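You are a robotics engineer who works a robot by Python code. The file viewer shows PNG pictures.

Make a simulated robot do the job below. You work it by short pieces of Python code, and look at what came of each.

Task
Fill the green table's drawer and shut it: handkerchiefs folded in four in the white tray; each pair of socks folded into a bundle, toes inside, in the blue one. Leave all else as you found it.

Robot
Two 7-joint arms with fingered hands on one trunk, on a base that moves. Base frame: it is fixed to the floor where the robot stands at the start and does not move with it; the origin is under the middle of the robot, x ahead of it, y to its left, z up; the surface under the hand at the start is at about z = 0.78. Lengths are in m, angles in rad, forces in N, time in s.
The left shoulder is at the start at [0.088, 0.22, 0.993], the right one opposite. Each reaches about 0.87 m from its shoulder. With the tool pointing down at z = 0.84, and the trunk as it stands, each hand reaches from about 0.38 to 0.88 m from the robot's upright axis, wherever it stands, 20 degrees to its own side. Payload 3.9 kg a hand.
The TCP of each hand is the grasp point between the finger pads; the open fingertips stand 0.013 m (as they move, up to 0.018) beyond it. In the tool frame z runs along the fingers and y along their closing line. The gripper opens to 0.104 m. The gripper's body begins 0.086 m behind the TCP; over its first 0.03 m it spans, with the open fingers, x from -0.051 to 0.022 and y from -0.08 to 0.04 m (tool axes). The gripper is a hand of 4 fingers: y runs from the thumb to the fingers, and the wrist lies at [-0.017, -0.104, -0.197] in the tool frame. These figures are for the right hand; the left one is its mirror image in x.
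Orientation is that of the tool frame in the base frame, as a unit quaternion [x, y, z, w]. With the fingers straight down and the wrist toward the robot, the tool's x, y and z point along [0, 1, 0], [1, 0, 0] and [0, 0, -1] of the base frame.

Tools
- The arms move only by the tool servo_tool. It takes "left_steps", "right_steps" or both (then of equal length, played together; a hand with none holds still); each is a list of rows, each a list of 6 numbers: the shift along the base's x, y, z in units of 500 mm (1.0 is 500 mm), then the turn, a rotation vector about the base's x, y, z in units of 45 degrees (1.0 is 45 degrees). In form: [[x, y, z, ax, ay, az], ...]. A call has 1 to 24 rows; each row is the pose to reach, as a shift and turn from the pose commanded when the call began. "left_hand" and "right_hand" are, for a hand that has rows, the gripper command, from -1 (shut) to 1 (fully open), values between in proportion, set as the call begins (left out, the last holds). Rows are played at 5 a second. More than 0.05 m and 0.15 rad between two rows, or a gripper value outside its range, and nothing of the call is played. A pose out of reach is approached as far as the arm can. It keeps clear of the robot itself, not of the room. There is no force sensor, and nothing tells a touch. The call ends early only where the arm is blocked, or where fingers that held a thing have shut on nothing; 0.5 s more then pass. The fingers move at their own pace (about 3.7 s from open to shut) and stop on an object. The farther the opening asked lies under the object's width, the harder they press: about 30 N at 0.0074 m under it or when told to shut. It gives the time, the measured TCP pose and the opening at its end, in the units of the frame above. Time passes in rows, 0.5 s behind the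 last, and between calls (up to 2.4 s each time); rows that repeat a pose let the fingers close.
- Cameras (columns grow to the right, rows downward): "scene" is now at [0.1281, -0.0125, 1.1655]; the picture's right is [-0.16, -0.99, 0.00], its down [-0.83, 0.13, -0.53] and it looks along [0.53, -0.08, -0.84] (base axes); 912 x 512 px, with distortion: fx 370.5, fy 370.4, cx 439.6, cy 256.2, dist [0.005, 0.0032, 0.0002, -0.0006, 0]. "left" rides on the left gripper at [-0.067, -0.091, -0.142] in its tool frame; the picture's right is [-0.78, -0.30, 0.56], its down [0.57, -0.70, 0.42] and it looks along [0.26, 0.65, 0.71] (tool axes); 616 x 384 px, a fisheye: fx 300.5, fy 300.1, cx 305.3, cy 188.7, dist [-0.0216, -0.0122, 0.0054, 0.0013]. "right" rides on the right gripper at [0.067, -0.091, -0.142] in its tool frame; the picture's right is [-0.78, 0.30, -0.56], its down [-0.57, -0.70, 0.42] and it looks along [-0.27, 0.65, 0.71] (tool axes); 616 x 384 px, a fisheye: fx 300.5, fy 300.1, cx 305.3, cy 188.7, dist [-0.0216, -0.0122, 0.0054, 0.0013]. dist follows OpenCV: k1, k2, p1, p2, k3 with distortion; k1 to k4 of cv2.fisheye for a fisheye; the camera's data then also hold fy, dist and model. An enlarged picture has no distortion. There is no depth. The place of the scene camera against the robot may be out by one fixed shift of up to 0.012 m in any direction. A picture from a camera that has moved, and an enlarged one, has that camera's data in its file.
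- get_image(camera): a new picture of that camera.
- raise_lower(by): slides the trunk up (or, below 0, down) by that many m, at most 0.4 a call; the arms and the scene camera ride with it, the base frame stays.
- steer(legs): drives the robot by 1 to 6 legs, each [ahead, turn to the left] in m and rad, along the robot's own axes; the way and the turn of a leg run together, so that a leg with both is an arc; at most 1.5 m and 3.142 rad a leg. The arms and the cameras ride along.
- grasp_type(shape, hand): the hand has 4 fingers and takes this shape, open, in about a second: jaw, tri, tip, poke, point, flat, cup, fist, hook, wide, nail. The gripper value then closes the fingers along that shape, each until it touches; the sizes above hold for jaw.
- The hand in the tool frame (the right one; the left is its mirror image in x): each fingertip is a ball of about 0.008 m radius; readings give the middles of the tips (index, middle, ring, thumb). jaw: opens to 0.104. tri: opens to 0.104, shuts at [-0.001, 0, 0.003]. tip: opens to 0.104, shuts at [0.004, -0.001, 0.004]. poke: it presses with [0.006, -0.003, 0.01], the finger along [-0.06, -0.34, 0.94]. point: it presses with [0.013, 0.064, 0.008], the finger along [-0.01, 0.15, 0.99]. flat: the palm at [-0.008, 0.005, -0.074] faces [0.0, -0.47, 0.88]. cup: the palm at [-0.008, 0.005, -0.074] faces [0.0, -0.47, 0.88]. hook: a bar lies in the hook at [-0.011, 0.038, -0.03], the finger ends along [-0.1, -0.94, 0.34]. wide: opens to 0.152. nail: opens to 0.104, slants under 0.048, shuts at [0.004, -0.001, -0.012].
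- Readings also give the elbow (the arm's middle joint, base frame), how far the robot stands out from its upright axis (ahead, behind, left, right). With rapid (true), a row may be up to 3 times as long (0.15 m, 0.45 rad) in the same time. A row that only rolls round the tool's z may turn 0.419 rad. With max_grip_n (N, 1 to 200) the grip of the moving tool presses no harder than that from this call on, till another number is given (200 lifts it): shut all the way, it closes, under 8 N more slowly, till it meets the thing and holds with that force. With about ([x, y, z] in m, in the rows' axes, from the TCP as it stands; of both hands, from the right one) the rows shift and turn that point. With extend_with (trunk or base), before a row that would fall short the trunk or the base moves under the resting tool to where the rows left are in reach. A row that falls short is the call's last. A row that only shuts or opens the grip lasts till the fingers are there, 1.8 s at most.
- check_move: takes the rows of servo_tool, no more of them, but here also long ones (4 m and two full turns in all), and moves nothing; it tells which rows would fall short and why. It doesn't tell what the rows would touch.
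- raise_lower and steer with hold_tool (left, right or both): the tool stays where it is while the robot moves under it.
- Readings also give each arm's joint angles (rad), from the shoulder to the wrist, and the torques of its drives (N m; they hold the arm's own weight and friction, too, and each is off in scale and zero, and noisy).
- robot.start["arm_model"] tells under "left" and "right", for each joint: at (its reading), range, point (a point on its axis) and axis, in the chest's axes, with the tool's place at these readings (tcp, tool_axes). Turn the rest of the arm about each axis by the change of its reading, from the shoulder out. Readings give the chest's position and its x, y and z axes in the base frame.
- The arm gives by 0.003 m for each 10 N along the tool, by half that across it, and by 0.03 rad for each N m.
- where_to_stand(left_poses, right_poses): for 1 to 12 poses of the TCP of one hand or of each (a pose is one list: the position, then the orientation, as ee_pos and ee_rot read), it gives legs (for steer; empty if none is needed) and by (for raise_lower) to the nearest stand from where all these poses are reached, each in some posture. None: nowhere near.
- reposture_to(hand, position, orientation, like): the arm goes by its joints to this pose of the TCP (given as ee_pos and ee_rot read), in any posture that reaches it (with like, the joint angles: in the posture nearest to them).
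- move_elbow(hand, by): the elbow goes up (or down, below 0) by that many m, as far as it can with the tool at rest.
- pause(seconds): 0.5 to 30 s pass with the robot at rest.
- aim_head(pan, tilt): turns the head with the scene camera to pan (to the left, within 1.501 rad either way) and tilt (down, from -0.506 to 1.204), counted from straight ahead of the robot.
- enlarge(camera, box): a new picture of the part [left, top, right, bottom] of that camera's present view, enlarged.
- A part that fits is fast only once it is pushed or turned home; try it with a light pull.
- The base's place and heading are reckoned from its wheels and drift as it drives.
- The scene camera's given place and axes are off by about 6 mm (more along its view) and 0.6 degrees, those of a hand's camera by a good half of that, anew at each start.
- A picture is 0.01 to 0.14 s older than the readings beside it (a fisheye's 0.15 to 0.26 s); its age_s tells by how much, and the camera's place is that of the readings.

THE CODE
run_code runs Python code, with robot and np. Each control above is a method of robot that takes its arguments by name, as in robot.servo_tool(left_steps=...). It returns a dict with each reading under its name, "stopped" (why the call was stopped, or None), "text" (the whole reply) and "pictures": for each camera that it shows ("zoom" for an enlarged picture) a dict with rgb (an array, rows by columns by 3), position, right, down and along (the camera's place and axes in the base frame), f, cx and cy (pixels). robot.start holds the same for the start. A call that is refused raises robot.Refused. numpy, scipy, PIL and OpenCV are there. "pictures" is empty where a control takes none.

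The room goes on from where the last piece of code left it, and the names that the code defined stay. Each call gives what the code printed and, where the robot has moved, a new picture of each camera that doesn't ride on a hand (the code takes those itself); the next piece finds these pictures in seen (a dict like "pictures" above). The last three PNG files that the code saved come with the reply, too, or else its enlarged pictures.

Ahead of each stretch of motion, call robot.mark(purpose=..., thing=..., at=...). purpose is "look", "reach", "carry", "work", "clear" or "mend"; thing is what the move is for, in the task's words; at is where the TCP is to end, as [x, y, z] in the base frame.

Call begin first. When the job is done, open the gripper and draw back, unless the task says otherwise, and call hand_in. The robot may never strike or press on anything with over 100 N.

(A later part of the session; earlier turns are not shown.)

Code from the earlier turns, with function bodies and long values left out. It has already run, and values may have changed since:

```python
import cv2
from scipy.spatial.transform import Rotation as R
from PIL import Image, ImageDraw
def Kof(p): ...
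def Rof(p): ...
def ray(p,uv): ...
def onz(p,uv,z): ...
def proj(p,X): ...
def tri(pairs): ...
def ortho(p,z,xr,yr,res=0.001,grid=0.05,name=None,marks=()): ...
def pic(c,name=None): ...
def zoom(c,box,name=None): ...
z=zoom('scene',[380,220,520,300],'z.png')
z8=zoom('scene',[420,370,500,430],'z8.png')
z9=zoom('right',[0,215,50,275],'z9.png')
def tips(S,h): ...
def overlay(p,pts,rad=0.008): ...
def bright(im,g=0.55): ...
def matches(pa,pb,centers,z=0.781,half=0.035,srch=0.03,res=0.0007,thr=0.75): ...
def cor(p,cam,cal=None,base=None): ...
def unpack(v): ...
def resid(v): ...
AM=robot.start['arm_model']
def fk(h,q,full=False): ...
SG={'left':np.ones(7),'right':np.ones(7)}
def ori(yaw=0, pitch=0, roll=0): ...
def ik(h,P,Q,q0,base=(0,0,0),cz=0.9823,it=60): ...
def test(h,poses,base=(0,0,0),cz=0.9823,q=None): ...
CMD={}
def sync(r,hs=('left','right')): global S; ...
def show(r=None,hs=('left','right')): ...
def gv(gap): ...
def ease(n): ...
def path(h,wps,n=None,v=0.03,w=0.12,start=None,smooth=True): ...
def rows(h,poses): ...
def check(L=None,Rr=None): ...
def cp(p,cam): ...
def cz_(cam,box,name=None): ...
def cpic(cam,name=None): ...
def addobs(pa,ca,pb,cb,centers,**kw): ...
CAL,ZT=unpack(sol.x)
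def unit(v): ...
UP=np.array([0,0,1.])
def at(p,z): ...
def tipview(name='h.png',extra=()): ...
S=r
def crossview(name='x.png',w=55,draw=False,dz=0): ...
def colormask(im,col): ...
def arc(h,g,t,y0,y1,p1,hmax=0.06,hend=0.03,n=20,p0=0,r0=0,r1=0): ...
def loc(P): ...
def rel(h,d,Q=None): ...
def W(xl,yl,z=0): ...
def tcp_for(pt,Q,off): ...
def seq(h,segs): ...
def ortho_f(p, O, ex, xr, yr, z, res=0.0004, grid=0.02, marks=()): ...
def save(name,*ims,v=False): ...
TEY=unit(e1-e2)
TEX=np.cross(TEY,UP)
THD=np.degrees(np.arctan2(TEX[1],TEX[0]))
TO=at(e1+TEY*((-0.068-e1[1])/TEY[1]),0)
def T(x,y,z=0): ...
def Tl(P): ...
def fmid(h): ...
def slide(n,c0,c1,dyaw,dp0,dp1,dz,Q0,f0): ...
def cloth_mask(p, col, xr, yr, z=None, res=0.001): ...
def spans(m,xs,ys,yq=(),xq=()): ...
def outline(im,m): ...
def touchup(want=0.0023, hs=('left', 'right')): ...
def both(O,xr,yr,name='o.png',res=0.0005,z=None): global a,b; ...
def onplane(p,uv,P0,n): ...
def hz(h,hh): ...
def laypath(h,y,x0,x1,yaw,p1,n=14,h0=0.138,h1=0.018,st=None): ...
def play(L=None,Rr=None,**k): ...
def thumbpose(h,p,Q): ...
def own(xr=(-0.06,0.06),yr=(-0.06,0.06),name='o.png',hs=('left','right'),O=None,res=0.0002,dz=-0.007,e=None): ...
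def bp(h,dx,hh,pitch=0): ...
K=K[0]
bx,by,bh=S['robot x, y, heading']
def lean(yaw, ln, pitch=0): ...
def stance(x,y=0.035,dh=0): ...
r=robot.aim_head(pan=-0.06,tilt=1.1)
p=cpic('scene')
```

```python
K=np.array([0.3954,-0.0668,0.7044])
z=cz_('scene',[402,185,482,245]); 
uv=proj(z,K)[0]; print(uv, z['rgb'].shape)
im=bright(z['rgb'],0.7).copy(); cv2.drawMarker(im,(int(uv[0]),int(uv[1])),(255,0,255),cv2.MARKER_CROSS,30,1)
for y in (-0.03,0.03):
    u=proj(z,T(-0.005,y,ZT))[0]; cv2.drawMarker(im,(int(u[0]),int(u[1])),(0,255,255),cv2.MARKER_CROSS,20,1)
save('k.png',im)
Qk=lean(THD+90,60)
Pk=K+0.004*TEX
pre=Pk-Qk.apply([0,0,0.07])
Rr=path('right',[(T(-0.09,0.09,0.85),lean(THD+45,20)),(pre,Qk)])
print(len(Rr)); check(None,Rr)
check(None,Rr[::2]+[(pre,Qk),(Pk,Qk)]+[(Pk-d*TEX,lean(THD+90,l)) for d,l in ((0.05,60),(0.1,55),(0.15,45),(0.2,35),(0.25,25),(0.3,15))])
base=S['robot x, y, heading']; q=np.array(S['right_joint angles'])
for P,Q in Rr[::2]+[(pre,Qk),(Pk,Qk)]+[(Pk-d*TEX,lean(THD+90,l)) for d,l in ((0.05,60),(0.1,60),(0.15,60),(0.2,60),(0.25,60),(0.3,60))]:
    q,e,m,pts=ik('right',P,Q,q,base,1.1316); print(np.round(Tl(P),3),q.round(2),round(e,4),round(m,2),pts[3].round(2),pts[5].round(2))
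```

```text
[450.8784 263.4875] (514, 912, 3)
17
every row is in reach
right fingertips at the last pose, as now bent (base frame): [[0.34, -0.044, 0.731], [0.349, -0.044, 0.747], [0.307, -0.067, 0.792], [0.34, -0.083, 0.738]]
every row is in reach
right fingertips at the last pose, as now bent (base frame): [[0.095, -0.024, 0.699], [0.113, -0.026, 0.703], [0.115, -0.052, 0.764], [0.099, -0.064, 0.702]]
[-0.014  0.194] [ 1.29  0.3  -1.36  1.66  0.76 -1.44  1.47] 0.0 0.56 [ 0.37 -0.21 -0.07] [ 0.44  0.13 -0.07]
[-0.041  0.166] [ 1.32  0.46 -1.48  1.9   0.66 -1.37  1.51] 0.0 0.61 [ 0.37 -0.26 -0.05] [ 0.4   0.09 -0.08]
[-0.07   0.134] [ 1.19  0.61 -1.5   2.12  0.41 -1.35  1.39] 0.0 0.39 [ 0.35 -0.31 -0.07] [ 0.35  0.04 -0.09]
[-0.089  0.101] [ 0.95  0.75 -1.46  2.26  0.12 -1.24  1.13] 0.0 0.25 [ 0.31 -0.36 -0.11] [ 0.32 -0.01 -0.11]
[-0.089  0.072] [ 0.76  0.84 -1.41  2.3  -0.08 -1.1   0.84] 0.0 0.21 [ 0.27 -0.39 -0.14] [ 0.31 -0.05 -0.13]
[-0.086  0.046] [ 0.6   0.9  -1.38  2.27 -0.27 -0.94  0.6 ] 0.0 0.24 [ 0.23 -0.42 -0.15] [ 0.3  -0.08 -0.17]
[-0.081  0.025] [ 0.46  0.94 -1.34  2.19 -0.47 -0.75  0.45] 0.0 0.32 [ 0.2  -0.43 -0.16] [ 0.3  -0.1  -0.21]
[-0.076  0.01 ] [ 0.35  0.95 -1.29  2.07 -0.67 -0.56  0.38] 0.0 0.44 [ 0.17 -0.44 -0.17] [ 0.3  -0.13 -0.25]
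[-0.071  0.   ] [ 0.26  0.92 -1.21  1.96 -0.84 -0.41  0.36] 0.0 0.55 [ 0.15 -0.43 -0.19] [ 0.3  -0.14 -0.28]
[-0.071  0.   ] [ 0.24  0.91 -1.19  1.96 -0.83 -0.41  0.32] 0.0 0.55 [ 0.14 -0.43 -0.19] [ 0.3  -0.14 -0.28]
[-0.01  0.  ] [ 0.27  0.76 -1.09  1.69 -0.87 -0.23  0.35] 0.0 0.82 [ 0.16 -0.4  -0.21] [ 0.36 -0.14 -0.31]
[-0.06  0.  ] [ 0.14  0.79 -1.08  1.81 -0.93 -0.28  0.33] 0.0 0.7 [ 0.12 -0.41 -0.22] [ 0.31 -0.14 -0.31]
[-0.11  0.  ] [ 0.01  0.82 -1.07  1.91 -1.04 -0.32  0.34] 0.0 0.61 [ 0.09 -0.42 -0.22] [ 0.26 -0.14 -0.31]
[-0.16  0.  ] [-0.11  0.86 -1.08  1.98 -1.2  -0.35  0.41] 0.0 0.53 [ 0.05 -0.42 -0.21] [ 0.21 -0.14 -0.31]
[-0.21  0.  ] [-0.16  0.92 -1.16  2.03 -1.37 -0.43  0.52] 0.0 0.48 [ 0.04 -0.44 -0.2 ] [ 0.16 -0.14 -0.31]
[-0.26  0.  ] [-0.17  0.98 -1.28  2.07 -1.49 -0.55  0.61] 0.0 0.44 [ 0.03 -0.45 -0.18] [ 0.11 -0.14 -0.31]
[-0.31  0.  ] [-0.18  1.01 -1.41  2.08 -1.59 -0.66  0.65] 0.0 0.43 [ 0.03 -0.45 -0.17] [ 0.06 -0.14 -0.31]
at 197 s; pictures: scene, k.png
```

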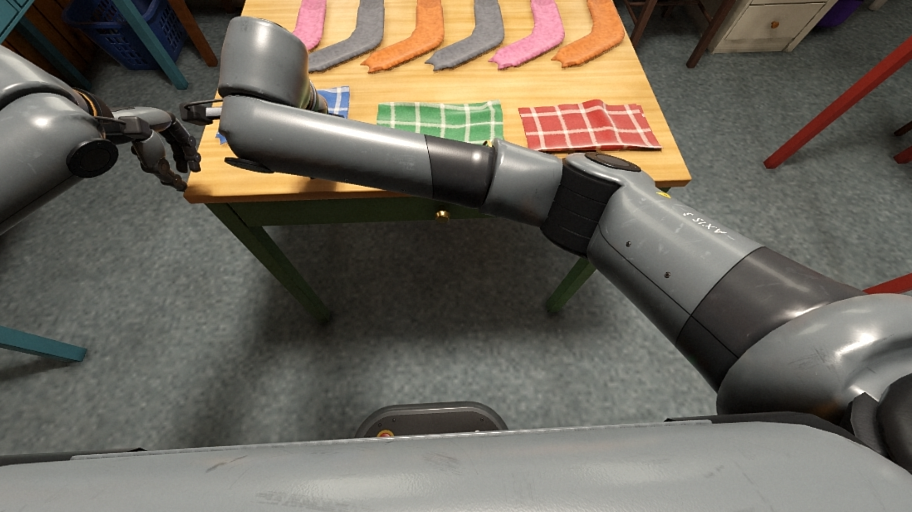

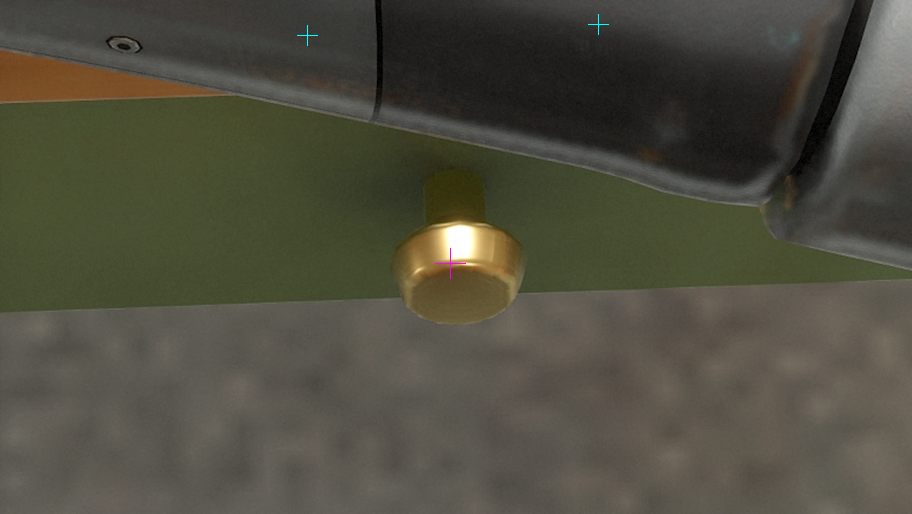

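```python
robot.mark(purpose='reach',thing="the drawer's knob",at=list(Pk))
play(None,Rr,gr=0.06)
p=cpic('right'); tp=tips(S,'right')[[0,1,3]]+CAL['right'][6:9]
im=bright(overlay(p,[K]+list(tp)),0.7)
z=cz_('scene',[382,175,502,285])
save('h.png',im,bright(overlay(z,[K]+list(tp)),0.7))
```

```text
t 200.9 stopped: None base [-0.1212, 0.0108, -0.081] cz 1.1322
right [0.3389, -0.0621, 0.7393] err [-0.1  0.2 -0.1] ang 0.003 gap 0.0608 q [ 0.68  1.02 -1.63  1.96 -0.97 -0.6   0.79] 
   tips [[0.01, 0.0369, 0.0043], [-0.0106, 0.0382, 0.0035], [-0.0293, -0.0073, -0.0541], [-0.0002, -0.0386, 0.0029]] tipz [0.7284 0.7467 0.7917 0.7381]
Traceback (most recent call last):
  File "code85", line 6, in <module>
    save('h.png',im,bright(overlay(z,[K]+list(tp)),0.7))
    ~~~~^^^^^^^^^^^^^^^^^^^^^^^^^^^^^^^^^^^^^^^^^^^^^^^^
  File "code35", line 20, in save
    def save(name,*ims,v=False): Image.fromarray((np.vstack if v else np.hstack)(ims)).save(name)
                                                 ~~~~~~~~~~~~~~~~~~~~~~~~~~~~~~~^^^^^
ValueError: all the input array dimensions except for the concatenation axis must match exactly, but along dimension 0, the array at index 0 has size 384 and the array at index 1 has size 514
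at 201 s; pictures: scene, 477_zoom.png
```

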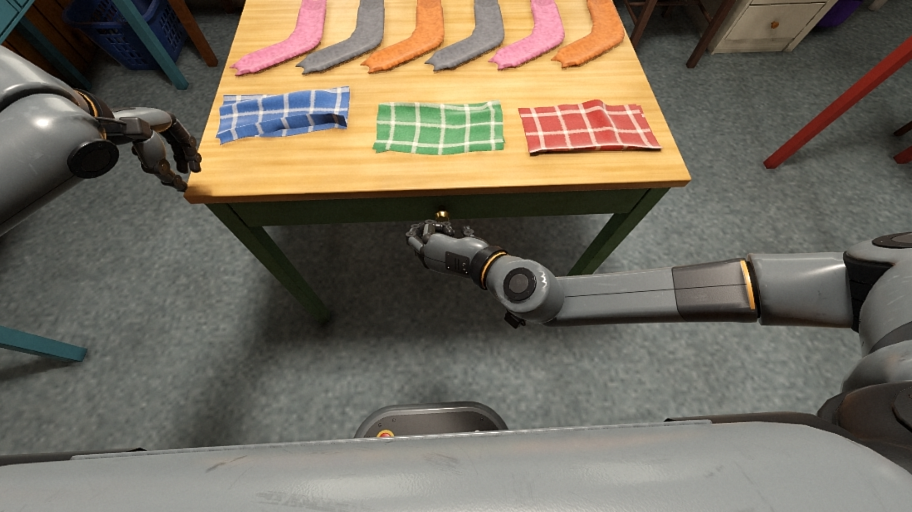

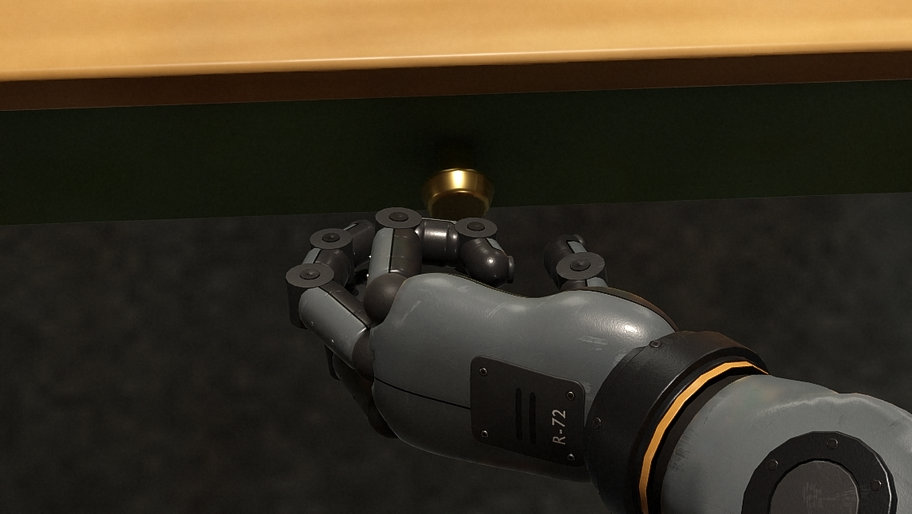

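```python
def save(name,*ims,v=False):
    ims=[np.asarray(i) for i in ims]
    if v:
        w=max(i.shape[1] for i in ims); ims=[np.pad(i,((0,0),(0,w-i.shape[1]),(0,0))) for i in ims]
    else:
        h=max(i.shape[0] for i in ims); ims=[np.pad(i,((0,h-i.shape[0]),(0,0),(0,0))) for i in ims]
    Image.fromarray((np.vstack if v else np.hstack)(ims)).save(name)
u,v=proj(p,K)[0]; print(u,v)
zr=cz_('right',[u-50,v-40,u+50,v+60])
save('h.png',im,bright(overlay(zr,[K]+list(tp)),0.6))
```

```text
258.19365355783776 260.08013081083936
at 201 s; pictures: h.png
```

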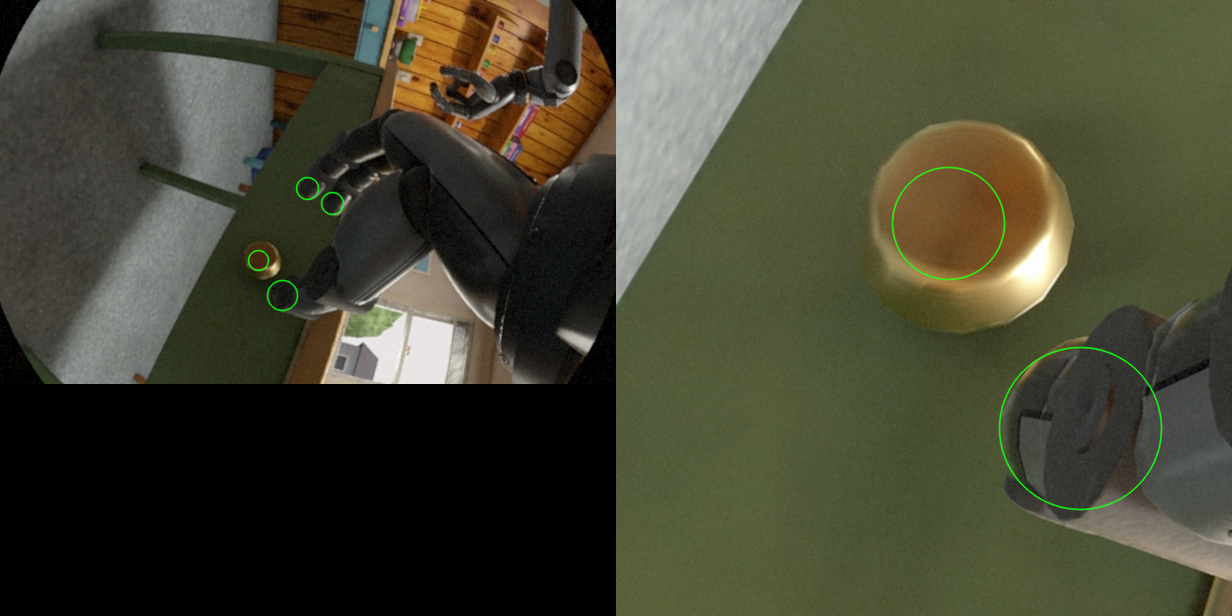

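```python
Qk=lean(THD+90,68)
Pk=T(-0.008,-0.001,0.7068)
Rr=path('right',[(Pk-Qk.apply([0,0,0.03]),Qk),(Pk,Qk)],n=6)
play(None,Rr,gr=0.05)
play(None,[(Pk,Qk)]*2,gr=0.0,max_grip_n=25)
p=cpic('right'); tp=tips(S,'right')[[0,1,3]]+CAL['right'][6:9]
u,v=proj(p,K)[0]
zr=cz_('right',[u-70,v-70,u+70,v+70]); z=cz_('scene',[382,175,502,265])
save('h.png',bright(zr['rgb'],0.6),bright(z['rgb'],0.6))
```

```text
t 202.6 stopped: None base [-0.1213, 0.0108, -0.081] cz 1.1322
right [0.3989, -0.0669, 0.7069] err [-2.7  1.5  0.1] ang 0.008 gap 0.0502 q [ 0.66  0.88 -1.55  1.63 -1.31 -0.54  1.07] 
   tips [[0.009, 0.0328, 0.0046], [-0.0112, 0.0303, 0.0029], [-0.0293, -0.0073, -0.0541], [-0.0004, -0.0335, 0.0029]] tipz [0.6969 0.7163 0.7543 0.7061]
t 206.1 stopped: None base [-0.1212, 0.0108, -0.081] cz 1.1322
right [0.3994, -0.0666, 0.7065] err [-2.2  1.8 -0.3] ang 0.014 gap 0.0148 q [ 0.66  0.88 -1.55  1.63 -1.32 -0.54  1.08] 
   tips [[0.0082, 0.0162, 0.0044], [-0.0109, 0.0103, 0.0027], [-0.0307, -0.0074, -0.0612], [-0.0013, -0.0177, 0.0017]] tipz [0.6973 0.7156 0.7579 0.7071]
at 206 s; pictures: scene, h.png
```

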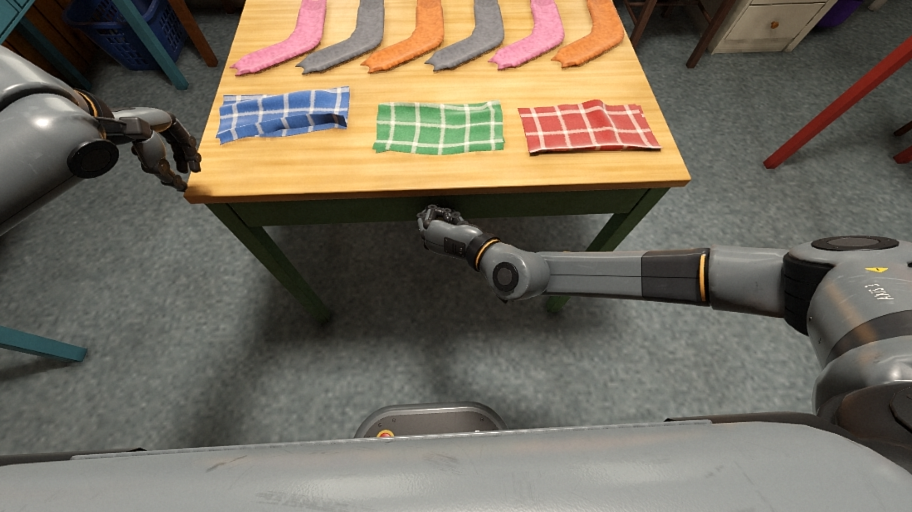

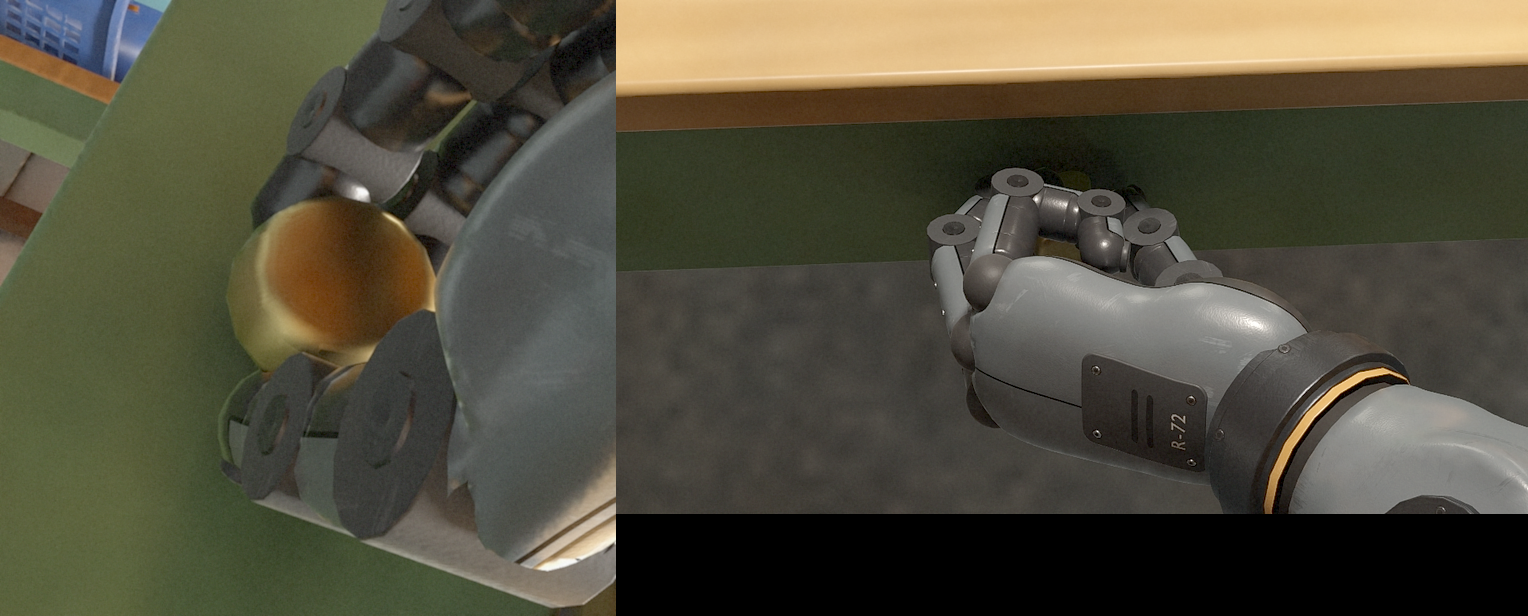

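```python
Pk=T(-0.0095,-0.0002,0.7066)
robot.mark(purpose='work',thing="the green table's drawer",at=list(Pk-0.2*TEX))
Rr=path('right',[(Pk-0.04*TEX,Qk),(Pk-0.2*TEX,lean(THD+90,52))],n=12)
play(None,Rr)
print(S['right_joint torques'])
p=cpic('right'); 
u,v=proj(p,K-0.2*TEX)[0]
zr=cz_('right',[u-70,v-70,u+70,v+70])
save('h.png',bright(zr['rgb'],0.6))
```

```text
t 208.9 stopped: None base [-0.1212, 0.0108, -0.081] cz 1.1316
right [0.2029, -0.0506, 0.7083] err [2.1 1.1 1.7] ang 0.019 gap 0.0149 q [ 0.46  1.05 -1.74  2.13 -1.06 -0.74  0.69] 
   tips [[0.0082, 0.0162, 0.0044], [-0.0109, 0.0085, 0.001], [-0.0308, -0.0045, -0.0642], [-0.0013, -0.0189, 0.0034]] tipz [0.6991 0.7164 0.7716 0.7072]
[2.04, 4.51, 1.0, 5.96, 0.29, 0.42, 0.66]
at 209 s; pictures: scene, h.png
```

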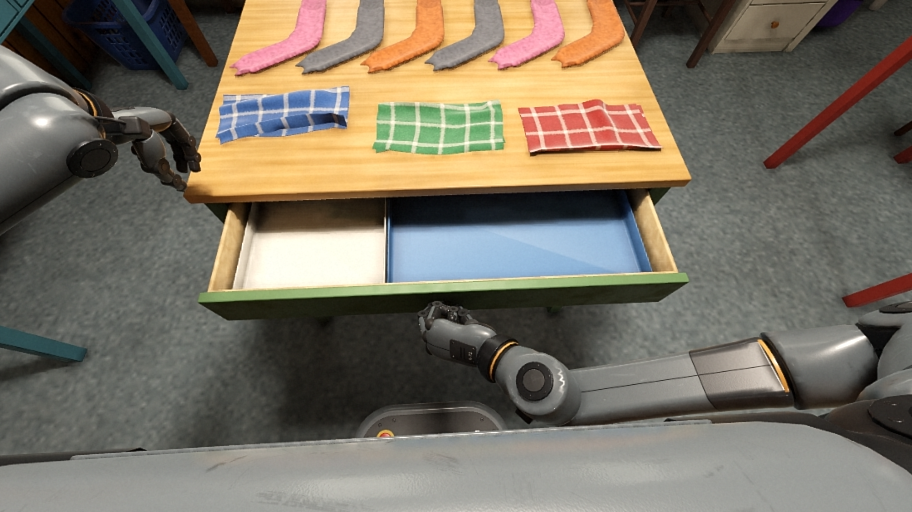

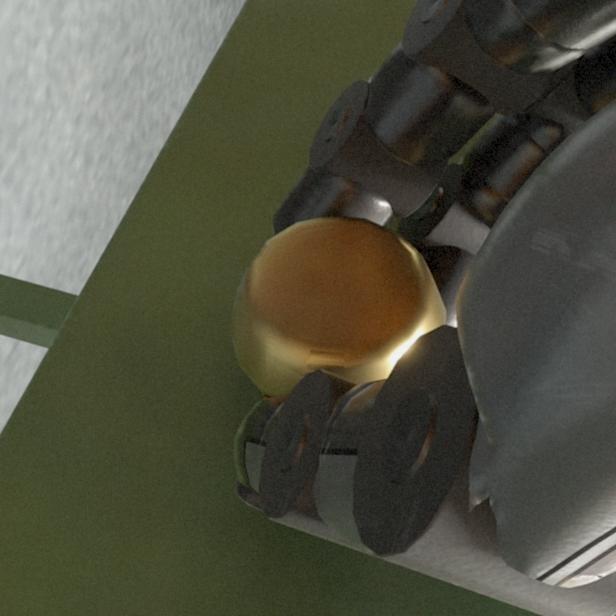

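```python
z1=cz_('scene',[185,175,425,330]); z2=cz_('scene',[500,170,720,320])
save('d1.png',bright(z1['rgb'],0.8)); save('d2.png',bright(z2['rgb'],0.8))
pl=cpic('left'); save('l.png',bright(pl['rgb'],0.7))
```

```text
at 209 s; pictures: d1.png, d2.png, l.png
```

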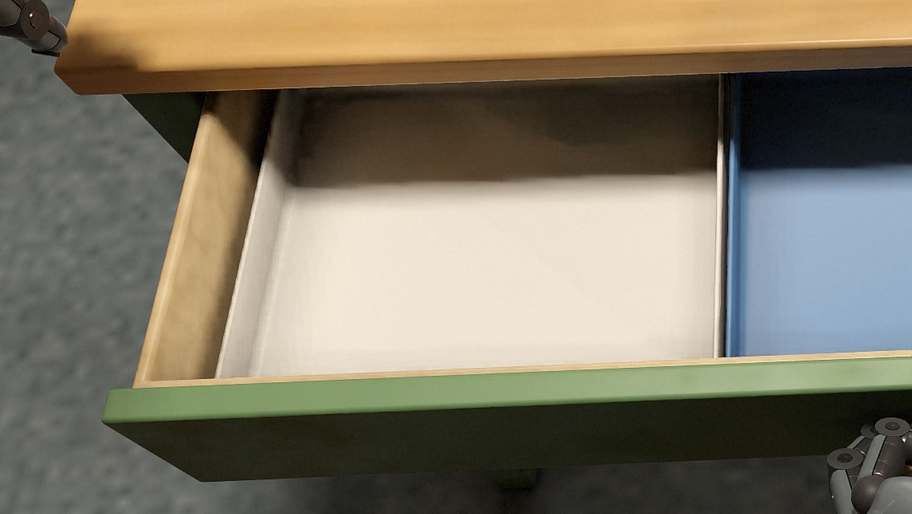

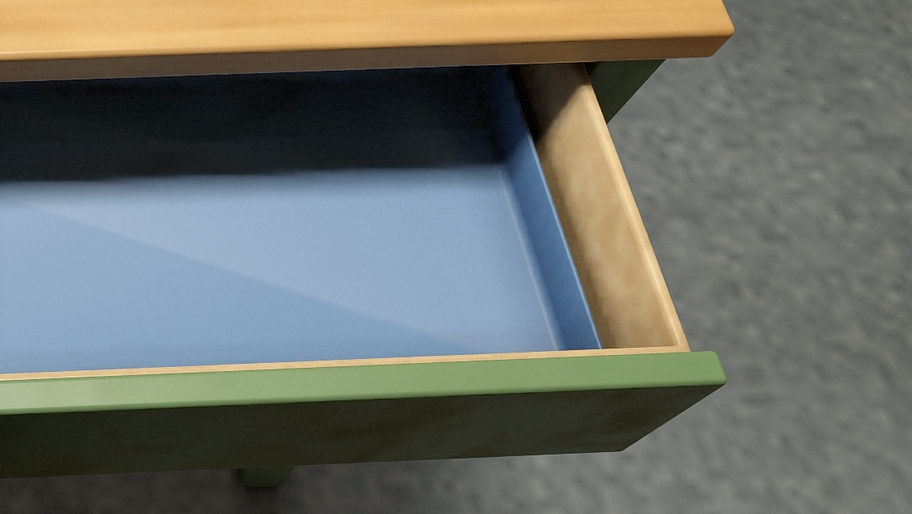

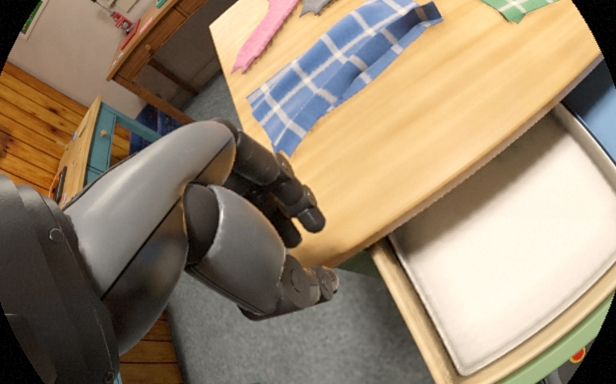

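```python
l1=cz_('left',[400,264,520,384]); l2=cz_('left',[496,60,616,180]); l3=cz_('left',[350,180,470,300])
save('l.png',bright(l1['rgb'],1.0),bright(l2['rgb'],0.8))
save('l3.png',bright(l3['rgb'],0.9))
# drawer front face: x from knob
xf=-0.2+0.012
for nm,pp,uv in (('front TL',z1,(101,421)),('front BL',z1,(198,481)),('front TR',z2,(726,382)),('front BR',z2,(622,451))):
    for xx in (-0.19,-0.18,-0.17):
        X=onplane(pp,uv,T(xx,0,0),TEX); print(nm,xx,Tl(X).round(4),round(X[2],4))
```

```text
front TL -0.19 [-0.19    0.3892] 0.755
front TL -0.18 [-0.18    0.4059] 0.7295
front TL -0.17 [-0.17    0.4227] 0.704
front BL -0.19 [-0.19    0.3909] 0.6608
front BL -0.18 [-0.18    0.4077] 0.6309
front BL -0.17 [-0.17    0.4245] 0.6011
front TR -0.19 [-0.19   -0.3932] 0.7516
front TR -0.18 [-0.18   -0.4126] 0.726
front TR -0.17 [-0.17   -0.4321] 0.7003
front BR -0.19 [-0.19   -0.3948] 0.6558
front BR -0.18 [-0.18   -0.4143] 0.6258
front BR -0.17 [-0.17   -0.4339] 0.5957
at 209 s; pictures: l.png, l3.png
```

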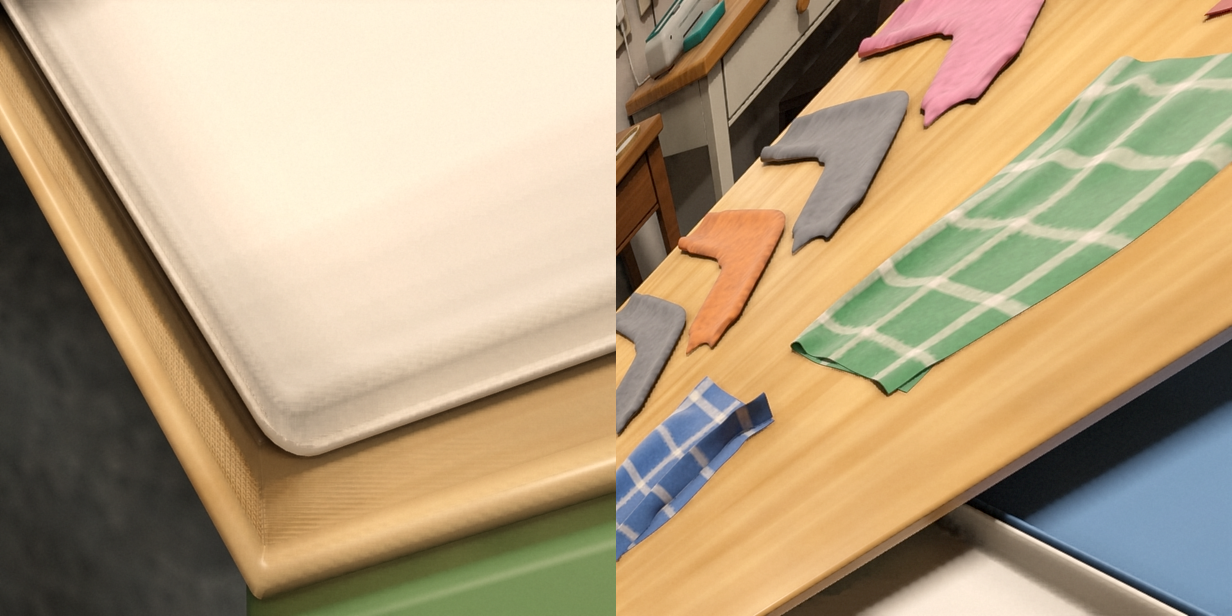

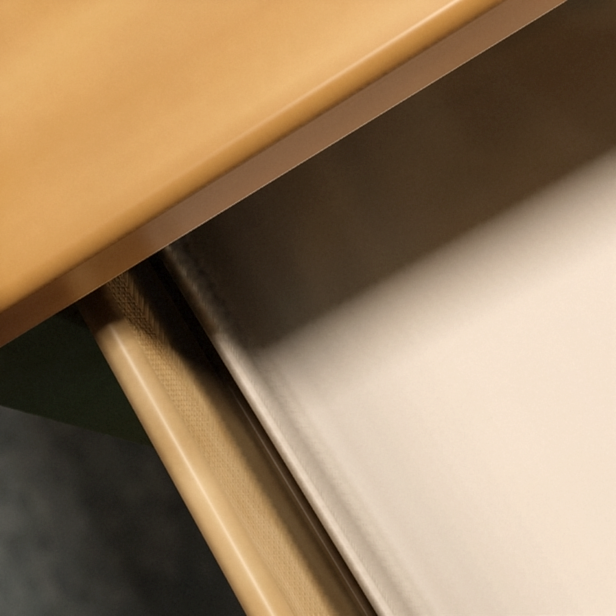

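```python
def yz(p,uvs):
    out=[]
    for uv in uvs:
        a_=onz(p,uv,0.75); b_=onz(p,uv,0.65); out.append((Tl(a_)[1],Tl(b_)[1]))
    return np.mean(out,0),np.std(out,0)
def lineyz(nm,A,B):
    (a0,a1),sa=yz(*A); (b0,b1),sb=yz(*B)
    t=(b0-a0)/((a1-a0)-(b1-b0)); print(nm,'y',round(a0+t*(a1-a0),4),'z',round(0.75-0.1*t,4),sa.round(4),sb.round(4))
lineyz('white left rim',(z1,[(278,92),(217,377)]),(l1,[(15,0),(262,420)]))
lineyz('white left floor',(z1,[(293,190),(255,372)]),(l1,[(55,0),(290,390)]))
lineyz('drawer side top',(z1,[(209,93),(138,383)]),(l1,[(0,100),(255,575)]))
lineyz('white right rim',(z1,[(722,76),(718,355)]),(l2,[(962-616,508),(1185-616,612)]))
for nm,pp,uv,zz in (('white front rim',l1,(320,450),0.70),('white front rim',l1,(610,347),0.70),('white front floor',l1,(320,405),0.668),('inner front top',l1,(610,440),0.745),('blue right rim',z2,(598,347),0.70),('blue left rim',z1,(728,350),0.7),('blue right floor',z2,(555,347),0.668),('far visible floor',z1,(500,82),0.668)):
    print(nm,Tl(onz(pp,uv,zz)).round(4))
print(Tl(pl['position']),pl['position'][2])
```

```text
white left rim y 0.373 z 0.6962 [0.0003 0.0003] [0.0011 0.0015]
white left floor y 0.3629 z 0.6775 [0.0003 0.0003] [0.0016 0.0023]
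drawer side top y 0.3883 z 0.7365 [0.0002 0.0003] [0.001  0.0014]
white right rim y 0.1089 z 0.692 [0.0004 0.0004] [0.0025 0.0035]
white front rim [-0.1585  0.3647]
white front rim [-0.1579  0.292 ]
white front floor [-0.157   0.3607]
inner front top [-0.16    0.3098]
blue right rim [-0.1471 -0.3717]
blue left rim [-0.1435  0.1021]
blue right floor [-0.1323 -0.3689]
far visible floor [0.0603 0.2518]
[-0.0855  0.3343] 1.0024074982952627
at 209 s; pictures: none, as the robot has not moved
```

```python
robot.mark(purpose='work',thing="the green table's drawer",at=list(Pk-0.25*TEX))
Rr=path('right',[(Pk-0.25*TEX,lean(THD+90,45))],n=5)
play(None,Rr)
def tryik(h,poses,base,cz,q0=None):
    q=np.array(q0 if q0 is not None else [0.6,0.7,-1.1,1.9,0.0,-1.2,0.9])
    out=[]
    for P,Q in poses:
        q,e,m,pts=ik(h,P,Q,q,base,cz); out.append((round(e,4),round(m,2),q.round(2).tolist(),pts[3].round(2).tolist()))
    return out
print(AM['left']['at'],SG)
for nm,dh,cz,L,Rr_ in (('red',-15,1.10,T(0.09,-0.285,0.79),T(0.173,-0.285,0.795)),('green',15,1.10,T(0.099,0,0.79),T(0.182,0,0.795)),('blue',15,1.10,T(0.238,0.30,0.79),T(0.155,0.30,0.795)),
    ('tray',15,1.10,T(-0.167,0.14,0.69),T(-0.084,0.14,0.69)),('tray',15,1.10,T(-0.167,0.33,0.69),T(-0.084,0.33,0.69)),('trayup',15,1.10,T(-0.167,0.28,0.92),T(-0.084,0.28,0.92)),
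    ('trayB',15,1.10,T(-0.084,0.14,0.69),T(-0.167,0.14,0.69)),('trayB',15,1.10,T(-0.084,0.33,0.69),T(-0.167,0.33,0.69)),('trayBup',15,1.10,T(-0.084,0.28,0.92),T(-0.167,0.28,0.92))):
    b_=stance(-0.445,0.036,dh)
    print(nm,'L',tryik('left',[(L,ori(THD-90))],b_,cz)[0]); print(nm,'R',tryik('right',[(Rr_,ori(THD+90))],b_,cz)[0])
```

```text
t 210.3 stopped: None base [-0.1212, 0.0108, -0.081] cz 1.1318
right [0.1525, -0.0467, 0.7085] err [1.6 1.  1.9] ang 0.019 gap 0.0149 q [ 0.43  1.08 -1.82  2.23 -0.99 -0.77  0.64] 
   tips [[0.0082, 0.0162, 0.0044], [-0.0109, 0.0085, 0.001], [-0.0308, -0.0045, -0.0642], [-0.0013, -0.0189, 0.0034]] tipz [0.6996 0.7156 0.7753 0.707 ]
[1.07757, 0.94894, -0.84055, 2.00556, 0.89169, -1.55736, 1.13045] {'left': array([1., 1., 1., 1., 1., 1., 1.]), 'right': array([1., 1., 1., 1., 1., 1., 1.])}
red L (np.float64(0.0), np.float64(0.64), [1.21, 0.24, -1.15, 1.19, 1.33, -0.92, -0.23], [0.36, 0.2, -0.09])
red R (np.float64(0.002), np.float64(0.33), [1.3, 0.35, -0.67, 0.36, 1.6, -1.59, -1.67], [0.37, -0.23, -0.04])
green L (np.float64(0.0), np.float64(0.67), [1.2, 0.27, -1.15, 1.33, 1.6, -1.07, -0.71], [0.36, 0.21, -0.09])
green R (np.float64(0.0), np.float64(0.88), [0.85, 1.09, -0.88, 1.63, 1.77, -1.04, -0.79], [0.26, -0.44, -0.06])
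blue L (np.float64(0.0463), np.float64(0.28), [1.35, 0.23, -0.72, 0.32, 1.6, -1.5, -1.61], [0.38, 0.19, -0.04])
blue R (np.float64(0.0), np.float64(0.73), [1.2, 0.32, -1.06, 1.1, 1.46, -0.97, -0.46], [0.36, -0.23, -0.08])
tray L (np.float64(0.0), np.float64(0.16), [0.72, 1.07, -1.43, 2.36, 1.12, -0.75, -0.48], [0.24, 0.44, -0.1])
tray R (np.float64(0.0), np.float64(0.31), [0.6, 0.9, -1.3, 2.2, 0.7, -0.79, 0.15], [0.23, -0.42, -0.15])
tray L (np.float64(0.0), np.float64(0.29), [0.68, 1.51, -1.26, 2.23, 1.89, -0.76, -1.3], [0.17, 0.5, -0.01])
tray R (np.float64(0.0), np.float64(0.7), [0.85, 0.3, -1.36, 1.67, 0.72, -0.87, 0.26], [0.31, -0.25, -0.18])
trayup L (np.float64(0.0131), np.float64(0.02), [0.57, 1.78, -0.4, 2.49, 2.35, -1.07, -0.99], [0.12, 0.5, 0.07])
trayup R (np.float64(0.0), np.float64(0.37), [1.17, 0.59, -1.08, 2.14, 1.13, -1.18, 0.42], [0.36, -0.3, -0.06])
trayB L (np.float64(0.0), np.float64(0.41), [0.89, 0.93, -1.4, 2.11, 1.4, -0.77, -0.62], [0.28, 0.41, -0.1])
trayB R (np.float64(0.0), np.float64(0.18), [0.44, 0.85, -1.37, 2.33, 0.4, -0.9, 0.28], [0.19, -0.41, -0.18])
trayB L (np.float64(0.0), np.float64(0.54), [0.72, 1.27, -1.15, 1.97, 1.89, -0.93, -1.27], [0.22, 0.47, -0.05])
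trayB R (np.float64(0.0), np.float64(0.64), [0.74, 0.24, -1.42, 1.79, 0.5, -0.97, 0.42], [0.28, -0.24, -0.21])
trayBup L (np.float64(0.0), np.float64(0.25), [0.79, 1.41, -0.61, 2.27, 2.11, -1.26, -0.86], [0.2, 0.49, -0.0])
trayBup R (np.float64(0.0), np.float64(0.22), [1.18, 0.51, -1.16, 2.3, 0.98, -1.26, 0.65], [0.36, -0.28, -0.07])
at 210 s; pictures: scene
```

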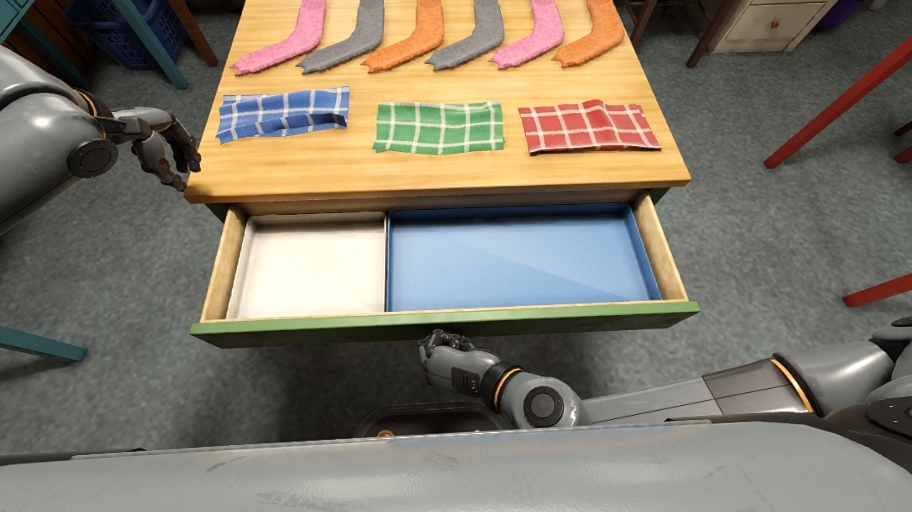

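```python
z1=cz_('scene',[185,180,425,345]); save('d1.png',bright(z1['rgb'],0.8))
p=cpic('scene')
save('o.png',ortho_f(p,TO,TEX,(-0.3,0.06),(-0.42,0.42),0.695,res=0.0008,grid=0.05))
def reachm(h,P,Q,b_,cz):
    Rb=R.from_euler('z',b_[2]); sh=np.array([b_[0],b_[1],cz])+Rb.apply([0.088,0.22 if h=='left' else -0.22,0.011])
    w=P+Q.apply([0.017 if h=='left' else -0.017,-0.104,-0.197]); return np.linalg.norm(w-sh)
for nm,xn,xf,y in (('red',0.09,0.173,-0.285),('green',0.099,0.182,0),('blue',0.155,0.238,0.30)):
    for ax in (-0.445,-0.42):
      for far in ('left','right'):
        best=[]
        for dh in range(-25,26,5):
            b_=stance(ax,0.036,dh)
            m=max(reachm(h,T(xf if h==far else xn,y,0.79),ori(THD+(-90 if h=='left' else 90)),b_,1.03) for h in ('left','right'))
            best.append(round(m,3))
        print(nm,ax,'far',far,best)
```

```text
red -0.445 far left [np.float64(0.6), np.float64(0.621), np.float64(0.641), np.float64(0.662), np.float64(0.682), np.float64(0.702), np.float64(0.722), np.float64(0.741), np.float64(0.759), np.float64(0.776), np.float64(0.793)]
red -0.445 far right [np.float64(0.677), np.float64(0.657), np.float64(0.638), np.float64(0.62), np.float64(0.62), np.float64(0.64), np.float64(0.659), np.float64(0.677), np.float64(0.694), np.float64(0.711), np.float64(0.727)]
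red -0.42 far left [np.float64(0.581), np.float64(0.602), np.float64(0.622), np.float64(0.643), np.float64(0.663), np.float64(0.683), np.float64(0.702), np.float64(0.721), np.float64(0.739), np.float64(0.756), np.float64(0.773)]
red -0.42 far right [np.float64(0.653), np.float64(0.634), np.float64(0.614), np.float64(0.596), np.float64(0.603), np.float64(0.622), np.float64(0.64), np.float64(0.658), np.float64(0.676), np.float64(0.692), np.float64(0.707)]
green -0.445 far left [np.float64(0.585), np.float64(0.565), np.float64(0.544), np.float64(0.539), np.float64(0.559), np.float64(0.579), np.float64(0.599), np.float64(0.62), np.float64(0.641), np.float64(0.661), np.float64(0.681)]
green -0.445 far right [np.float64(0.666), np.float64(0.646), np.float64(0.626), np.float64(0.605), np.float64(0.585), np.float64(0.564), np.float64(0.545), np.float64(0.541), np.float64(0.561), np.float64(0.581), np.float64(0.601)]
green -0.42 far left [np.float64(0.56), np.float64(0.54), np.float64(0.52), np.float64(0.515), np.float64(0.535), np.float64(0.555), np.float64(0.576), np.float64(0.596), np.float64(0.617), np.float64(0.637), np.float64(0.657)]
green -0.42 far right [np.float64(0.642), np.float64(0.622), np.float64(0.601), np.float64(0.58), np.float64(0.56), np.float64(0.54), np.float64(0.52), np.float64(0.517), np.float64(0.537), np.float64(0.557), np.float64(0.577)]
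blue -0.445 far left [np.float64(0.747), np.float64(0.729), np.float64(0.711), np.float64(0.693), np.float64(0.673), np.float64(0.654), np.float64(0.649), np.float64(0.668), np.float64(0.687), np.float64(0.707), np.float64(0.727)]
blue -0.445 far right [np.float64(0.818), np.float64(0.8), np.float64(0.781), np.float64(0.762), np.float64(0.743), np.float64(0.722), np.float64(0.702), np.float64(0.681), np.float64(0.661), np.float64(0.64), np.float64(0.646)]
blue -0.42 far left [np.float64(0.726), np.float64(0.709), np.float64(0.691), np.float64(0.672), np.float64(0.653), np.float64(0.634), np.float64(0.625), np.float64(0.643), np.float64(0.663), np.float64(0.682), np.float64(0.703)]
blue -0.42 far right [np.float64(0.796), np.float64(0.778), np.float64(0.76), np.float64(0.741), np.float64(0.721), np.float64(0.701), np.float64(0.681), np.float64(0.66), np.float64(0.64), np.float64(0.619), np.float64(0.622)]
at 210 s; pictures: d1.png, o.png
```

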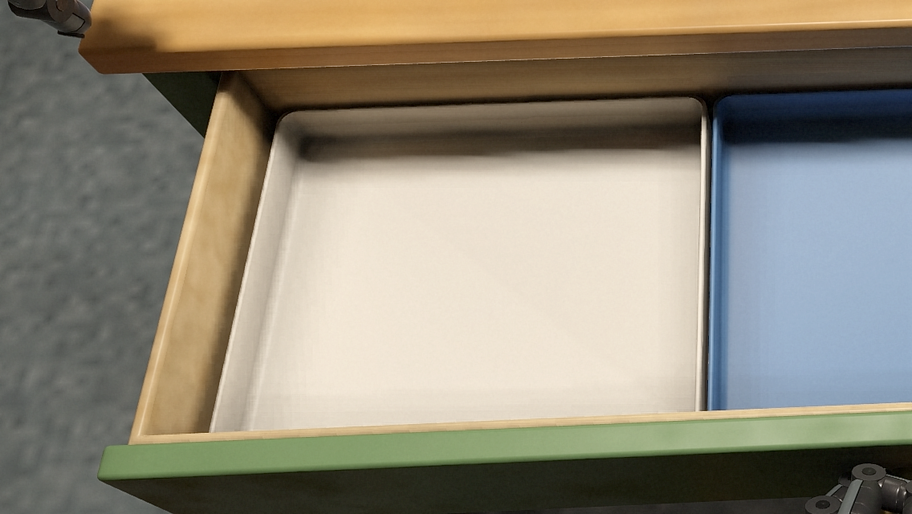

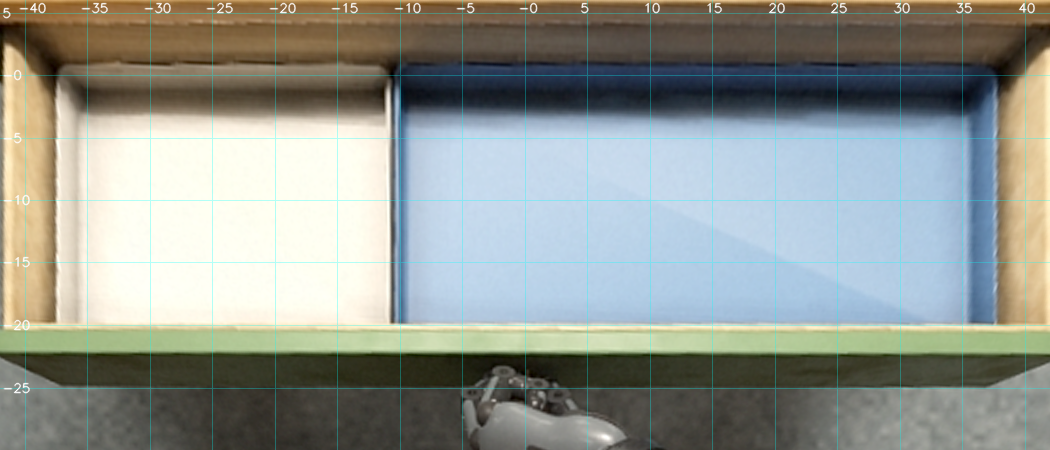

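```python
ims=[]
for col,box,xr,yr in (('red',[505,80,675,175],(0.03,0.25),(-0.44,-0.13)),('green',[360,80,520,170],(0.03,0.25),(-0.155,0.155)),('blue',[205,70,365,160],(0.09,0.31),(0.145,0.455))):
    z=cz_('scene',box)
    ims.append(ortho_f(z,TO,TEX,xr,(-yr[1],-yr[0]),ZT+0.002,res=0.0005,grid=0.02))
    m,xs,ys,_=cloth_mask(z,col,xr,yr)
    yc=np.mean(yr); xc={'red':0.13,'green':0.14,'blue':0.19}[col]
    print(col,spans(m,xs,ys,yq=(yc-0.1,yc,yc+0.1),xq=(xc-0.04,xc,xc+0.04)))
save('o.png',*ims)
```

```text
red {'y-0.385': (0.074, 0.186, 0.13), 'y-0.285': (0.071, 0.193, 0.132), 'y-0.185': (0.074, 0.187, 0.1305), 'x0.090': (-0.414, -0.168, -0.291), 'x0.130': (-0.411, -0.167, -0.289), 'x0.170': (-0.411, -0.165, -0.288)}
green {'y-0.100': (0.079, 0.206, 0.1425), 'y0.000': (0.072, 0.207, 0.1395), 'y0.100': (0.085, 0.206, 0.1455), 'x0.100': (-0.125, 0.123, -0.001), 'x0.140': (-0.126, 0.117, -0.0045), 'x0.180': (-0.13, 0.117, -0.0065)}
blue {'y0.200': (0.147, 0.261, 0.204), 'y0.300': (0.13, 0.244, 0.187), 'y0.400': (0.117, 0.246, 0.1815), 'x0.150': (0.176, 0.419, 0.2975), 'x0.190': (0.176, 0.424, 0.3), 'x0.230': (0.176, 0.425, 0.3005)}
at 210 s; pictures: o.png
```

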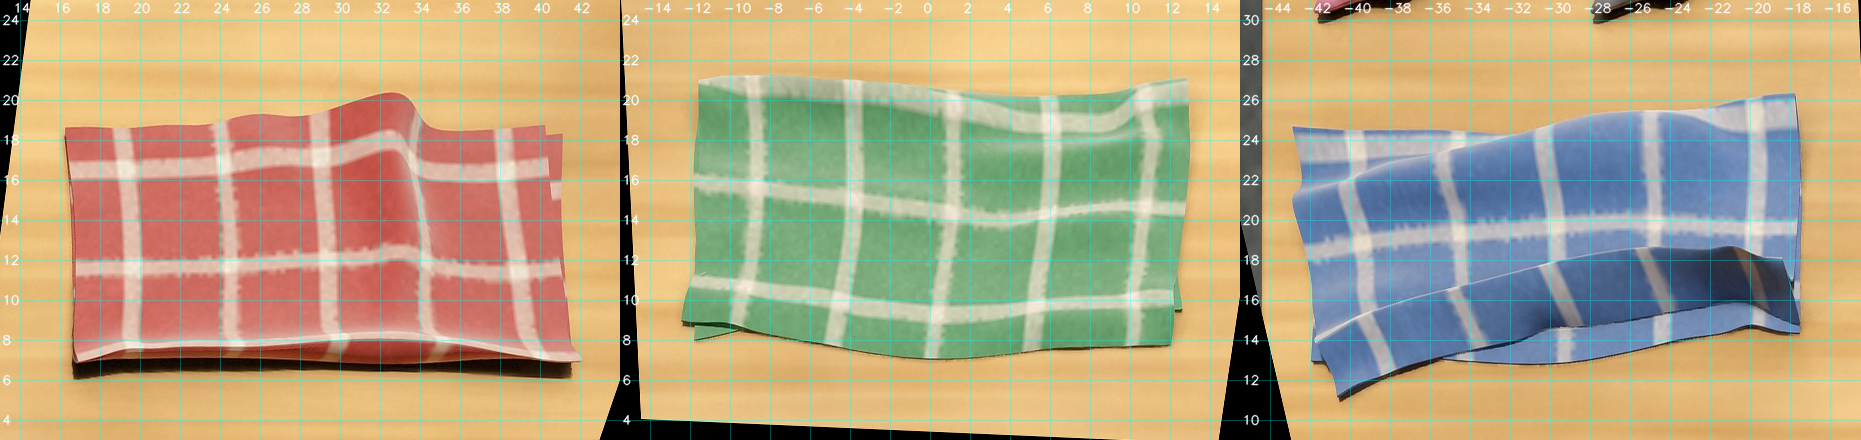

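```python
def after(leg,b=None):
    x,y,th=b if b is not None else S['robot x, y, heading']; d,t=leg
    c=d if abs(t)<1e-6 else 2*d/t*np.sin(t/2)
    return (x+c*np.cos(th+t/2),y+c*np.sin(th+t/2),th+t)
def before(P,Q,b1,dz=0,b0=None):
    # pose now that the base move to b1 (and trunk dz) carries to P,Q
    b0=b0 if b0 is not None else S['robot x, y, heading']
    Rz=R.from_euler('z',b0[2]-b1[2])
    return (Rz.apply(np.array(P)-[b1[0],b1[1],dz])+[b0[0],b0[1],0],Rz*Q)
QL=ori(THD-90); QR=ori(THD+90)
leg=[0.092,np.radians(-8)]; b1=after(leg); print(Tl(np.array(b1)),np.degrees(b1[2])-THD)
HL=before(T(0.086,-0.289,0.85),QL,b1,-0.04); HR=before(T(0.172,-0.289,0.855),QR,b1,-0.04)
print(Tl(HL[0]),Tl(HR[0]))
P0,Q0=CMD['right']
up=(T(-0.29,-0.02,0.80),lean(THD+90,25))
Rr=path('right',[(P0-Q0.apply([0,0,0.035]),Q0),up,(T(-0.2,-0.15,0.89),lean(THD+92,8)),HR],n=24)
L=path('left',[(T(-0.06,0.15,0.89),ori(THD-50)),HL],n=24)
check(L,Rr)
for h,ps in (('left',L),('right',Rr)):
    for o in tryik(h,ps[::3]+ps[-1:],S['robot x, y, heading'],1.1318,S[h+'_joint angles']): print(h,o)
```

```text
[-0.4437  0.0301] -8.117690155877375
[ 0.0336 -0.2056] [ 0.1187 -0.1936]
right hand would fall short: row 4, 5, 6, 7, 8, 9, 10, 11, 12, 13, 14, 15, 16, 17, 18, 19, 20, 21 (row 4: the arm would meet the robot's body; short by 0.011 m and 0.052 rad; another posture of the arm reaches the last pose; with extend_with the robot looks for a place from which the rows are in reach)
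left fingertips at the last pose, as now bent (base frame): [[0.42, -0.296, 0.886], [0.439, -0.295, 0.886], [0.456, -0.268, 0.944], [0.425, -0.256, 0.887]]
right fingertips at the last pose, as now bent (base frame): [[0.504, -0.255, 0.891], [0.523, -0.261, 0.894], [0.543, -0.273, 0.959], [0.515, -0.289, 0.892]]
left (np.float64(0.0), np.float64(0.35), [0.08, 1.4, -0.29, 2.16, 0.99, -1.08, 0.71], [0.11, 0.51, -0.06])
left (np.float64(0.0), np.float64(0.23), [0.11, 1.43, -0.32, 2.29, 1.02, -1.03, 0.64], [0.11, 0.51, -0.05])
left (np.float64(0.0), np.float64(0.13), [0.23, 1.35, -0.42, 2.38, 1.04, -1.05, 0.49], [0.14, 0.5, -0.06])
left (np.float64(0.0), np.float64(0.14), [0.47, 1.18, -0.61, 2.38, 1.07, -1.09, 0.3], [0.19, 0.47, -0.09])
left (np.float64(0.0), np.float64(0.26), [0.75, 0.96, -0.86, 2.25, 1.03, -1.12, 0.3], [0.26, 0.42, -0.11])
left (np.float64(0.0), np.float64(0.49), [0.99, 0.73, -1.04, 2.02, 1.08, -1.09, 0.26], [0.32, 0.35, -0.09])
left (np.float64(0.0), np.float64(0.8), [1.17, 0.49, -1.12, 1.72, 1.2, -1.03, 0.12], [0.36, 0.28, -0.07])
left (np.float64(0.0), np.float64(0.66), [1.32, 0.26, -1.15, 1.35, 1.35, -0.99, -0.1], [0.37, 0.2, -0.06])
left (np.float64(0.0), np.float64(0.52), [1.4, 0.11, -1.14, 1.11, 1.46, -0.98, -0.26], [0.37, 0.15, -0.04])
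right (np.float64(0.0), np.float64(0.24), [0.08, 1.09, -1.54, 2.27, -0.96, -0.66, 0.4], [0.09, -0.46, -0.16])
right (np.float64(0.025), np.float64(0.02), [0.08, 1.2, -1.53, 2.49, -0.62, -0.73, 0.17], [0.09, -0.48, -0.13])
right (np.float64(0.0869), np.float64(0.02), [-1.12, 2.51, 0.34, 2.49, -0.66, -0.45, 1.42], [0.23, -0.42, 0.13])
right (np.float64(0.0269), np.float64(0.02), [0.13, 2.05, -0.64, 2.49, -0.9, 0.38, 1.66], [0.09, -0.49, 0.12])
right (np.float64(0.0), np.float64(0.3), [0.18, 1.81, -0.52, 2.22, -0.9, 0.81, 1.71], [0.1, -0.51, 0.06])
right (np.float64(0.0), np.float64(0.64), [0.55, 1.52, -0.74, 1.87, -1.01, 1.1, 1.74], [0.16, -0.5, -0.0])
right (np.float64(0.0), np.float64(0.75), [0.91, 1.3, -1.03, 1.47, -0.97, 1.26, 1.64], [0.24, -0.47, -0.02])
right (np.float64(0.0), np.float64(0.62), [1.17, 1.04, -1.26, 0.99, -0.88, 1.39, 1.48], [0.31, -0.41, -0.01])
right (np.float64(0.0), np.float64(0.52), [1.29, 0.84, -1.39, 0.62, -0.79, 1.49, 1.36], [0.34, -0.36, -0.02])
at 210 s; pictures: scene
```

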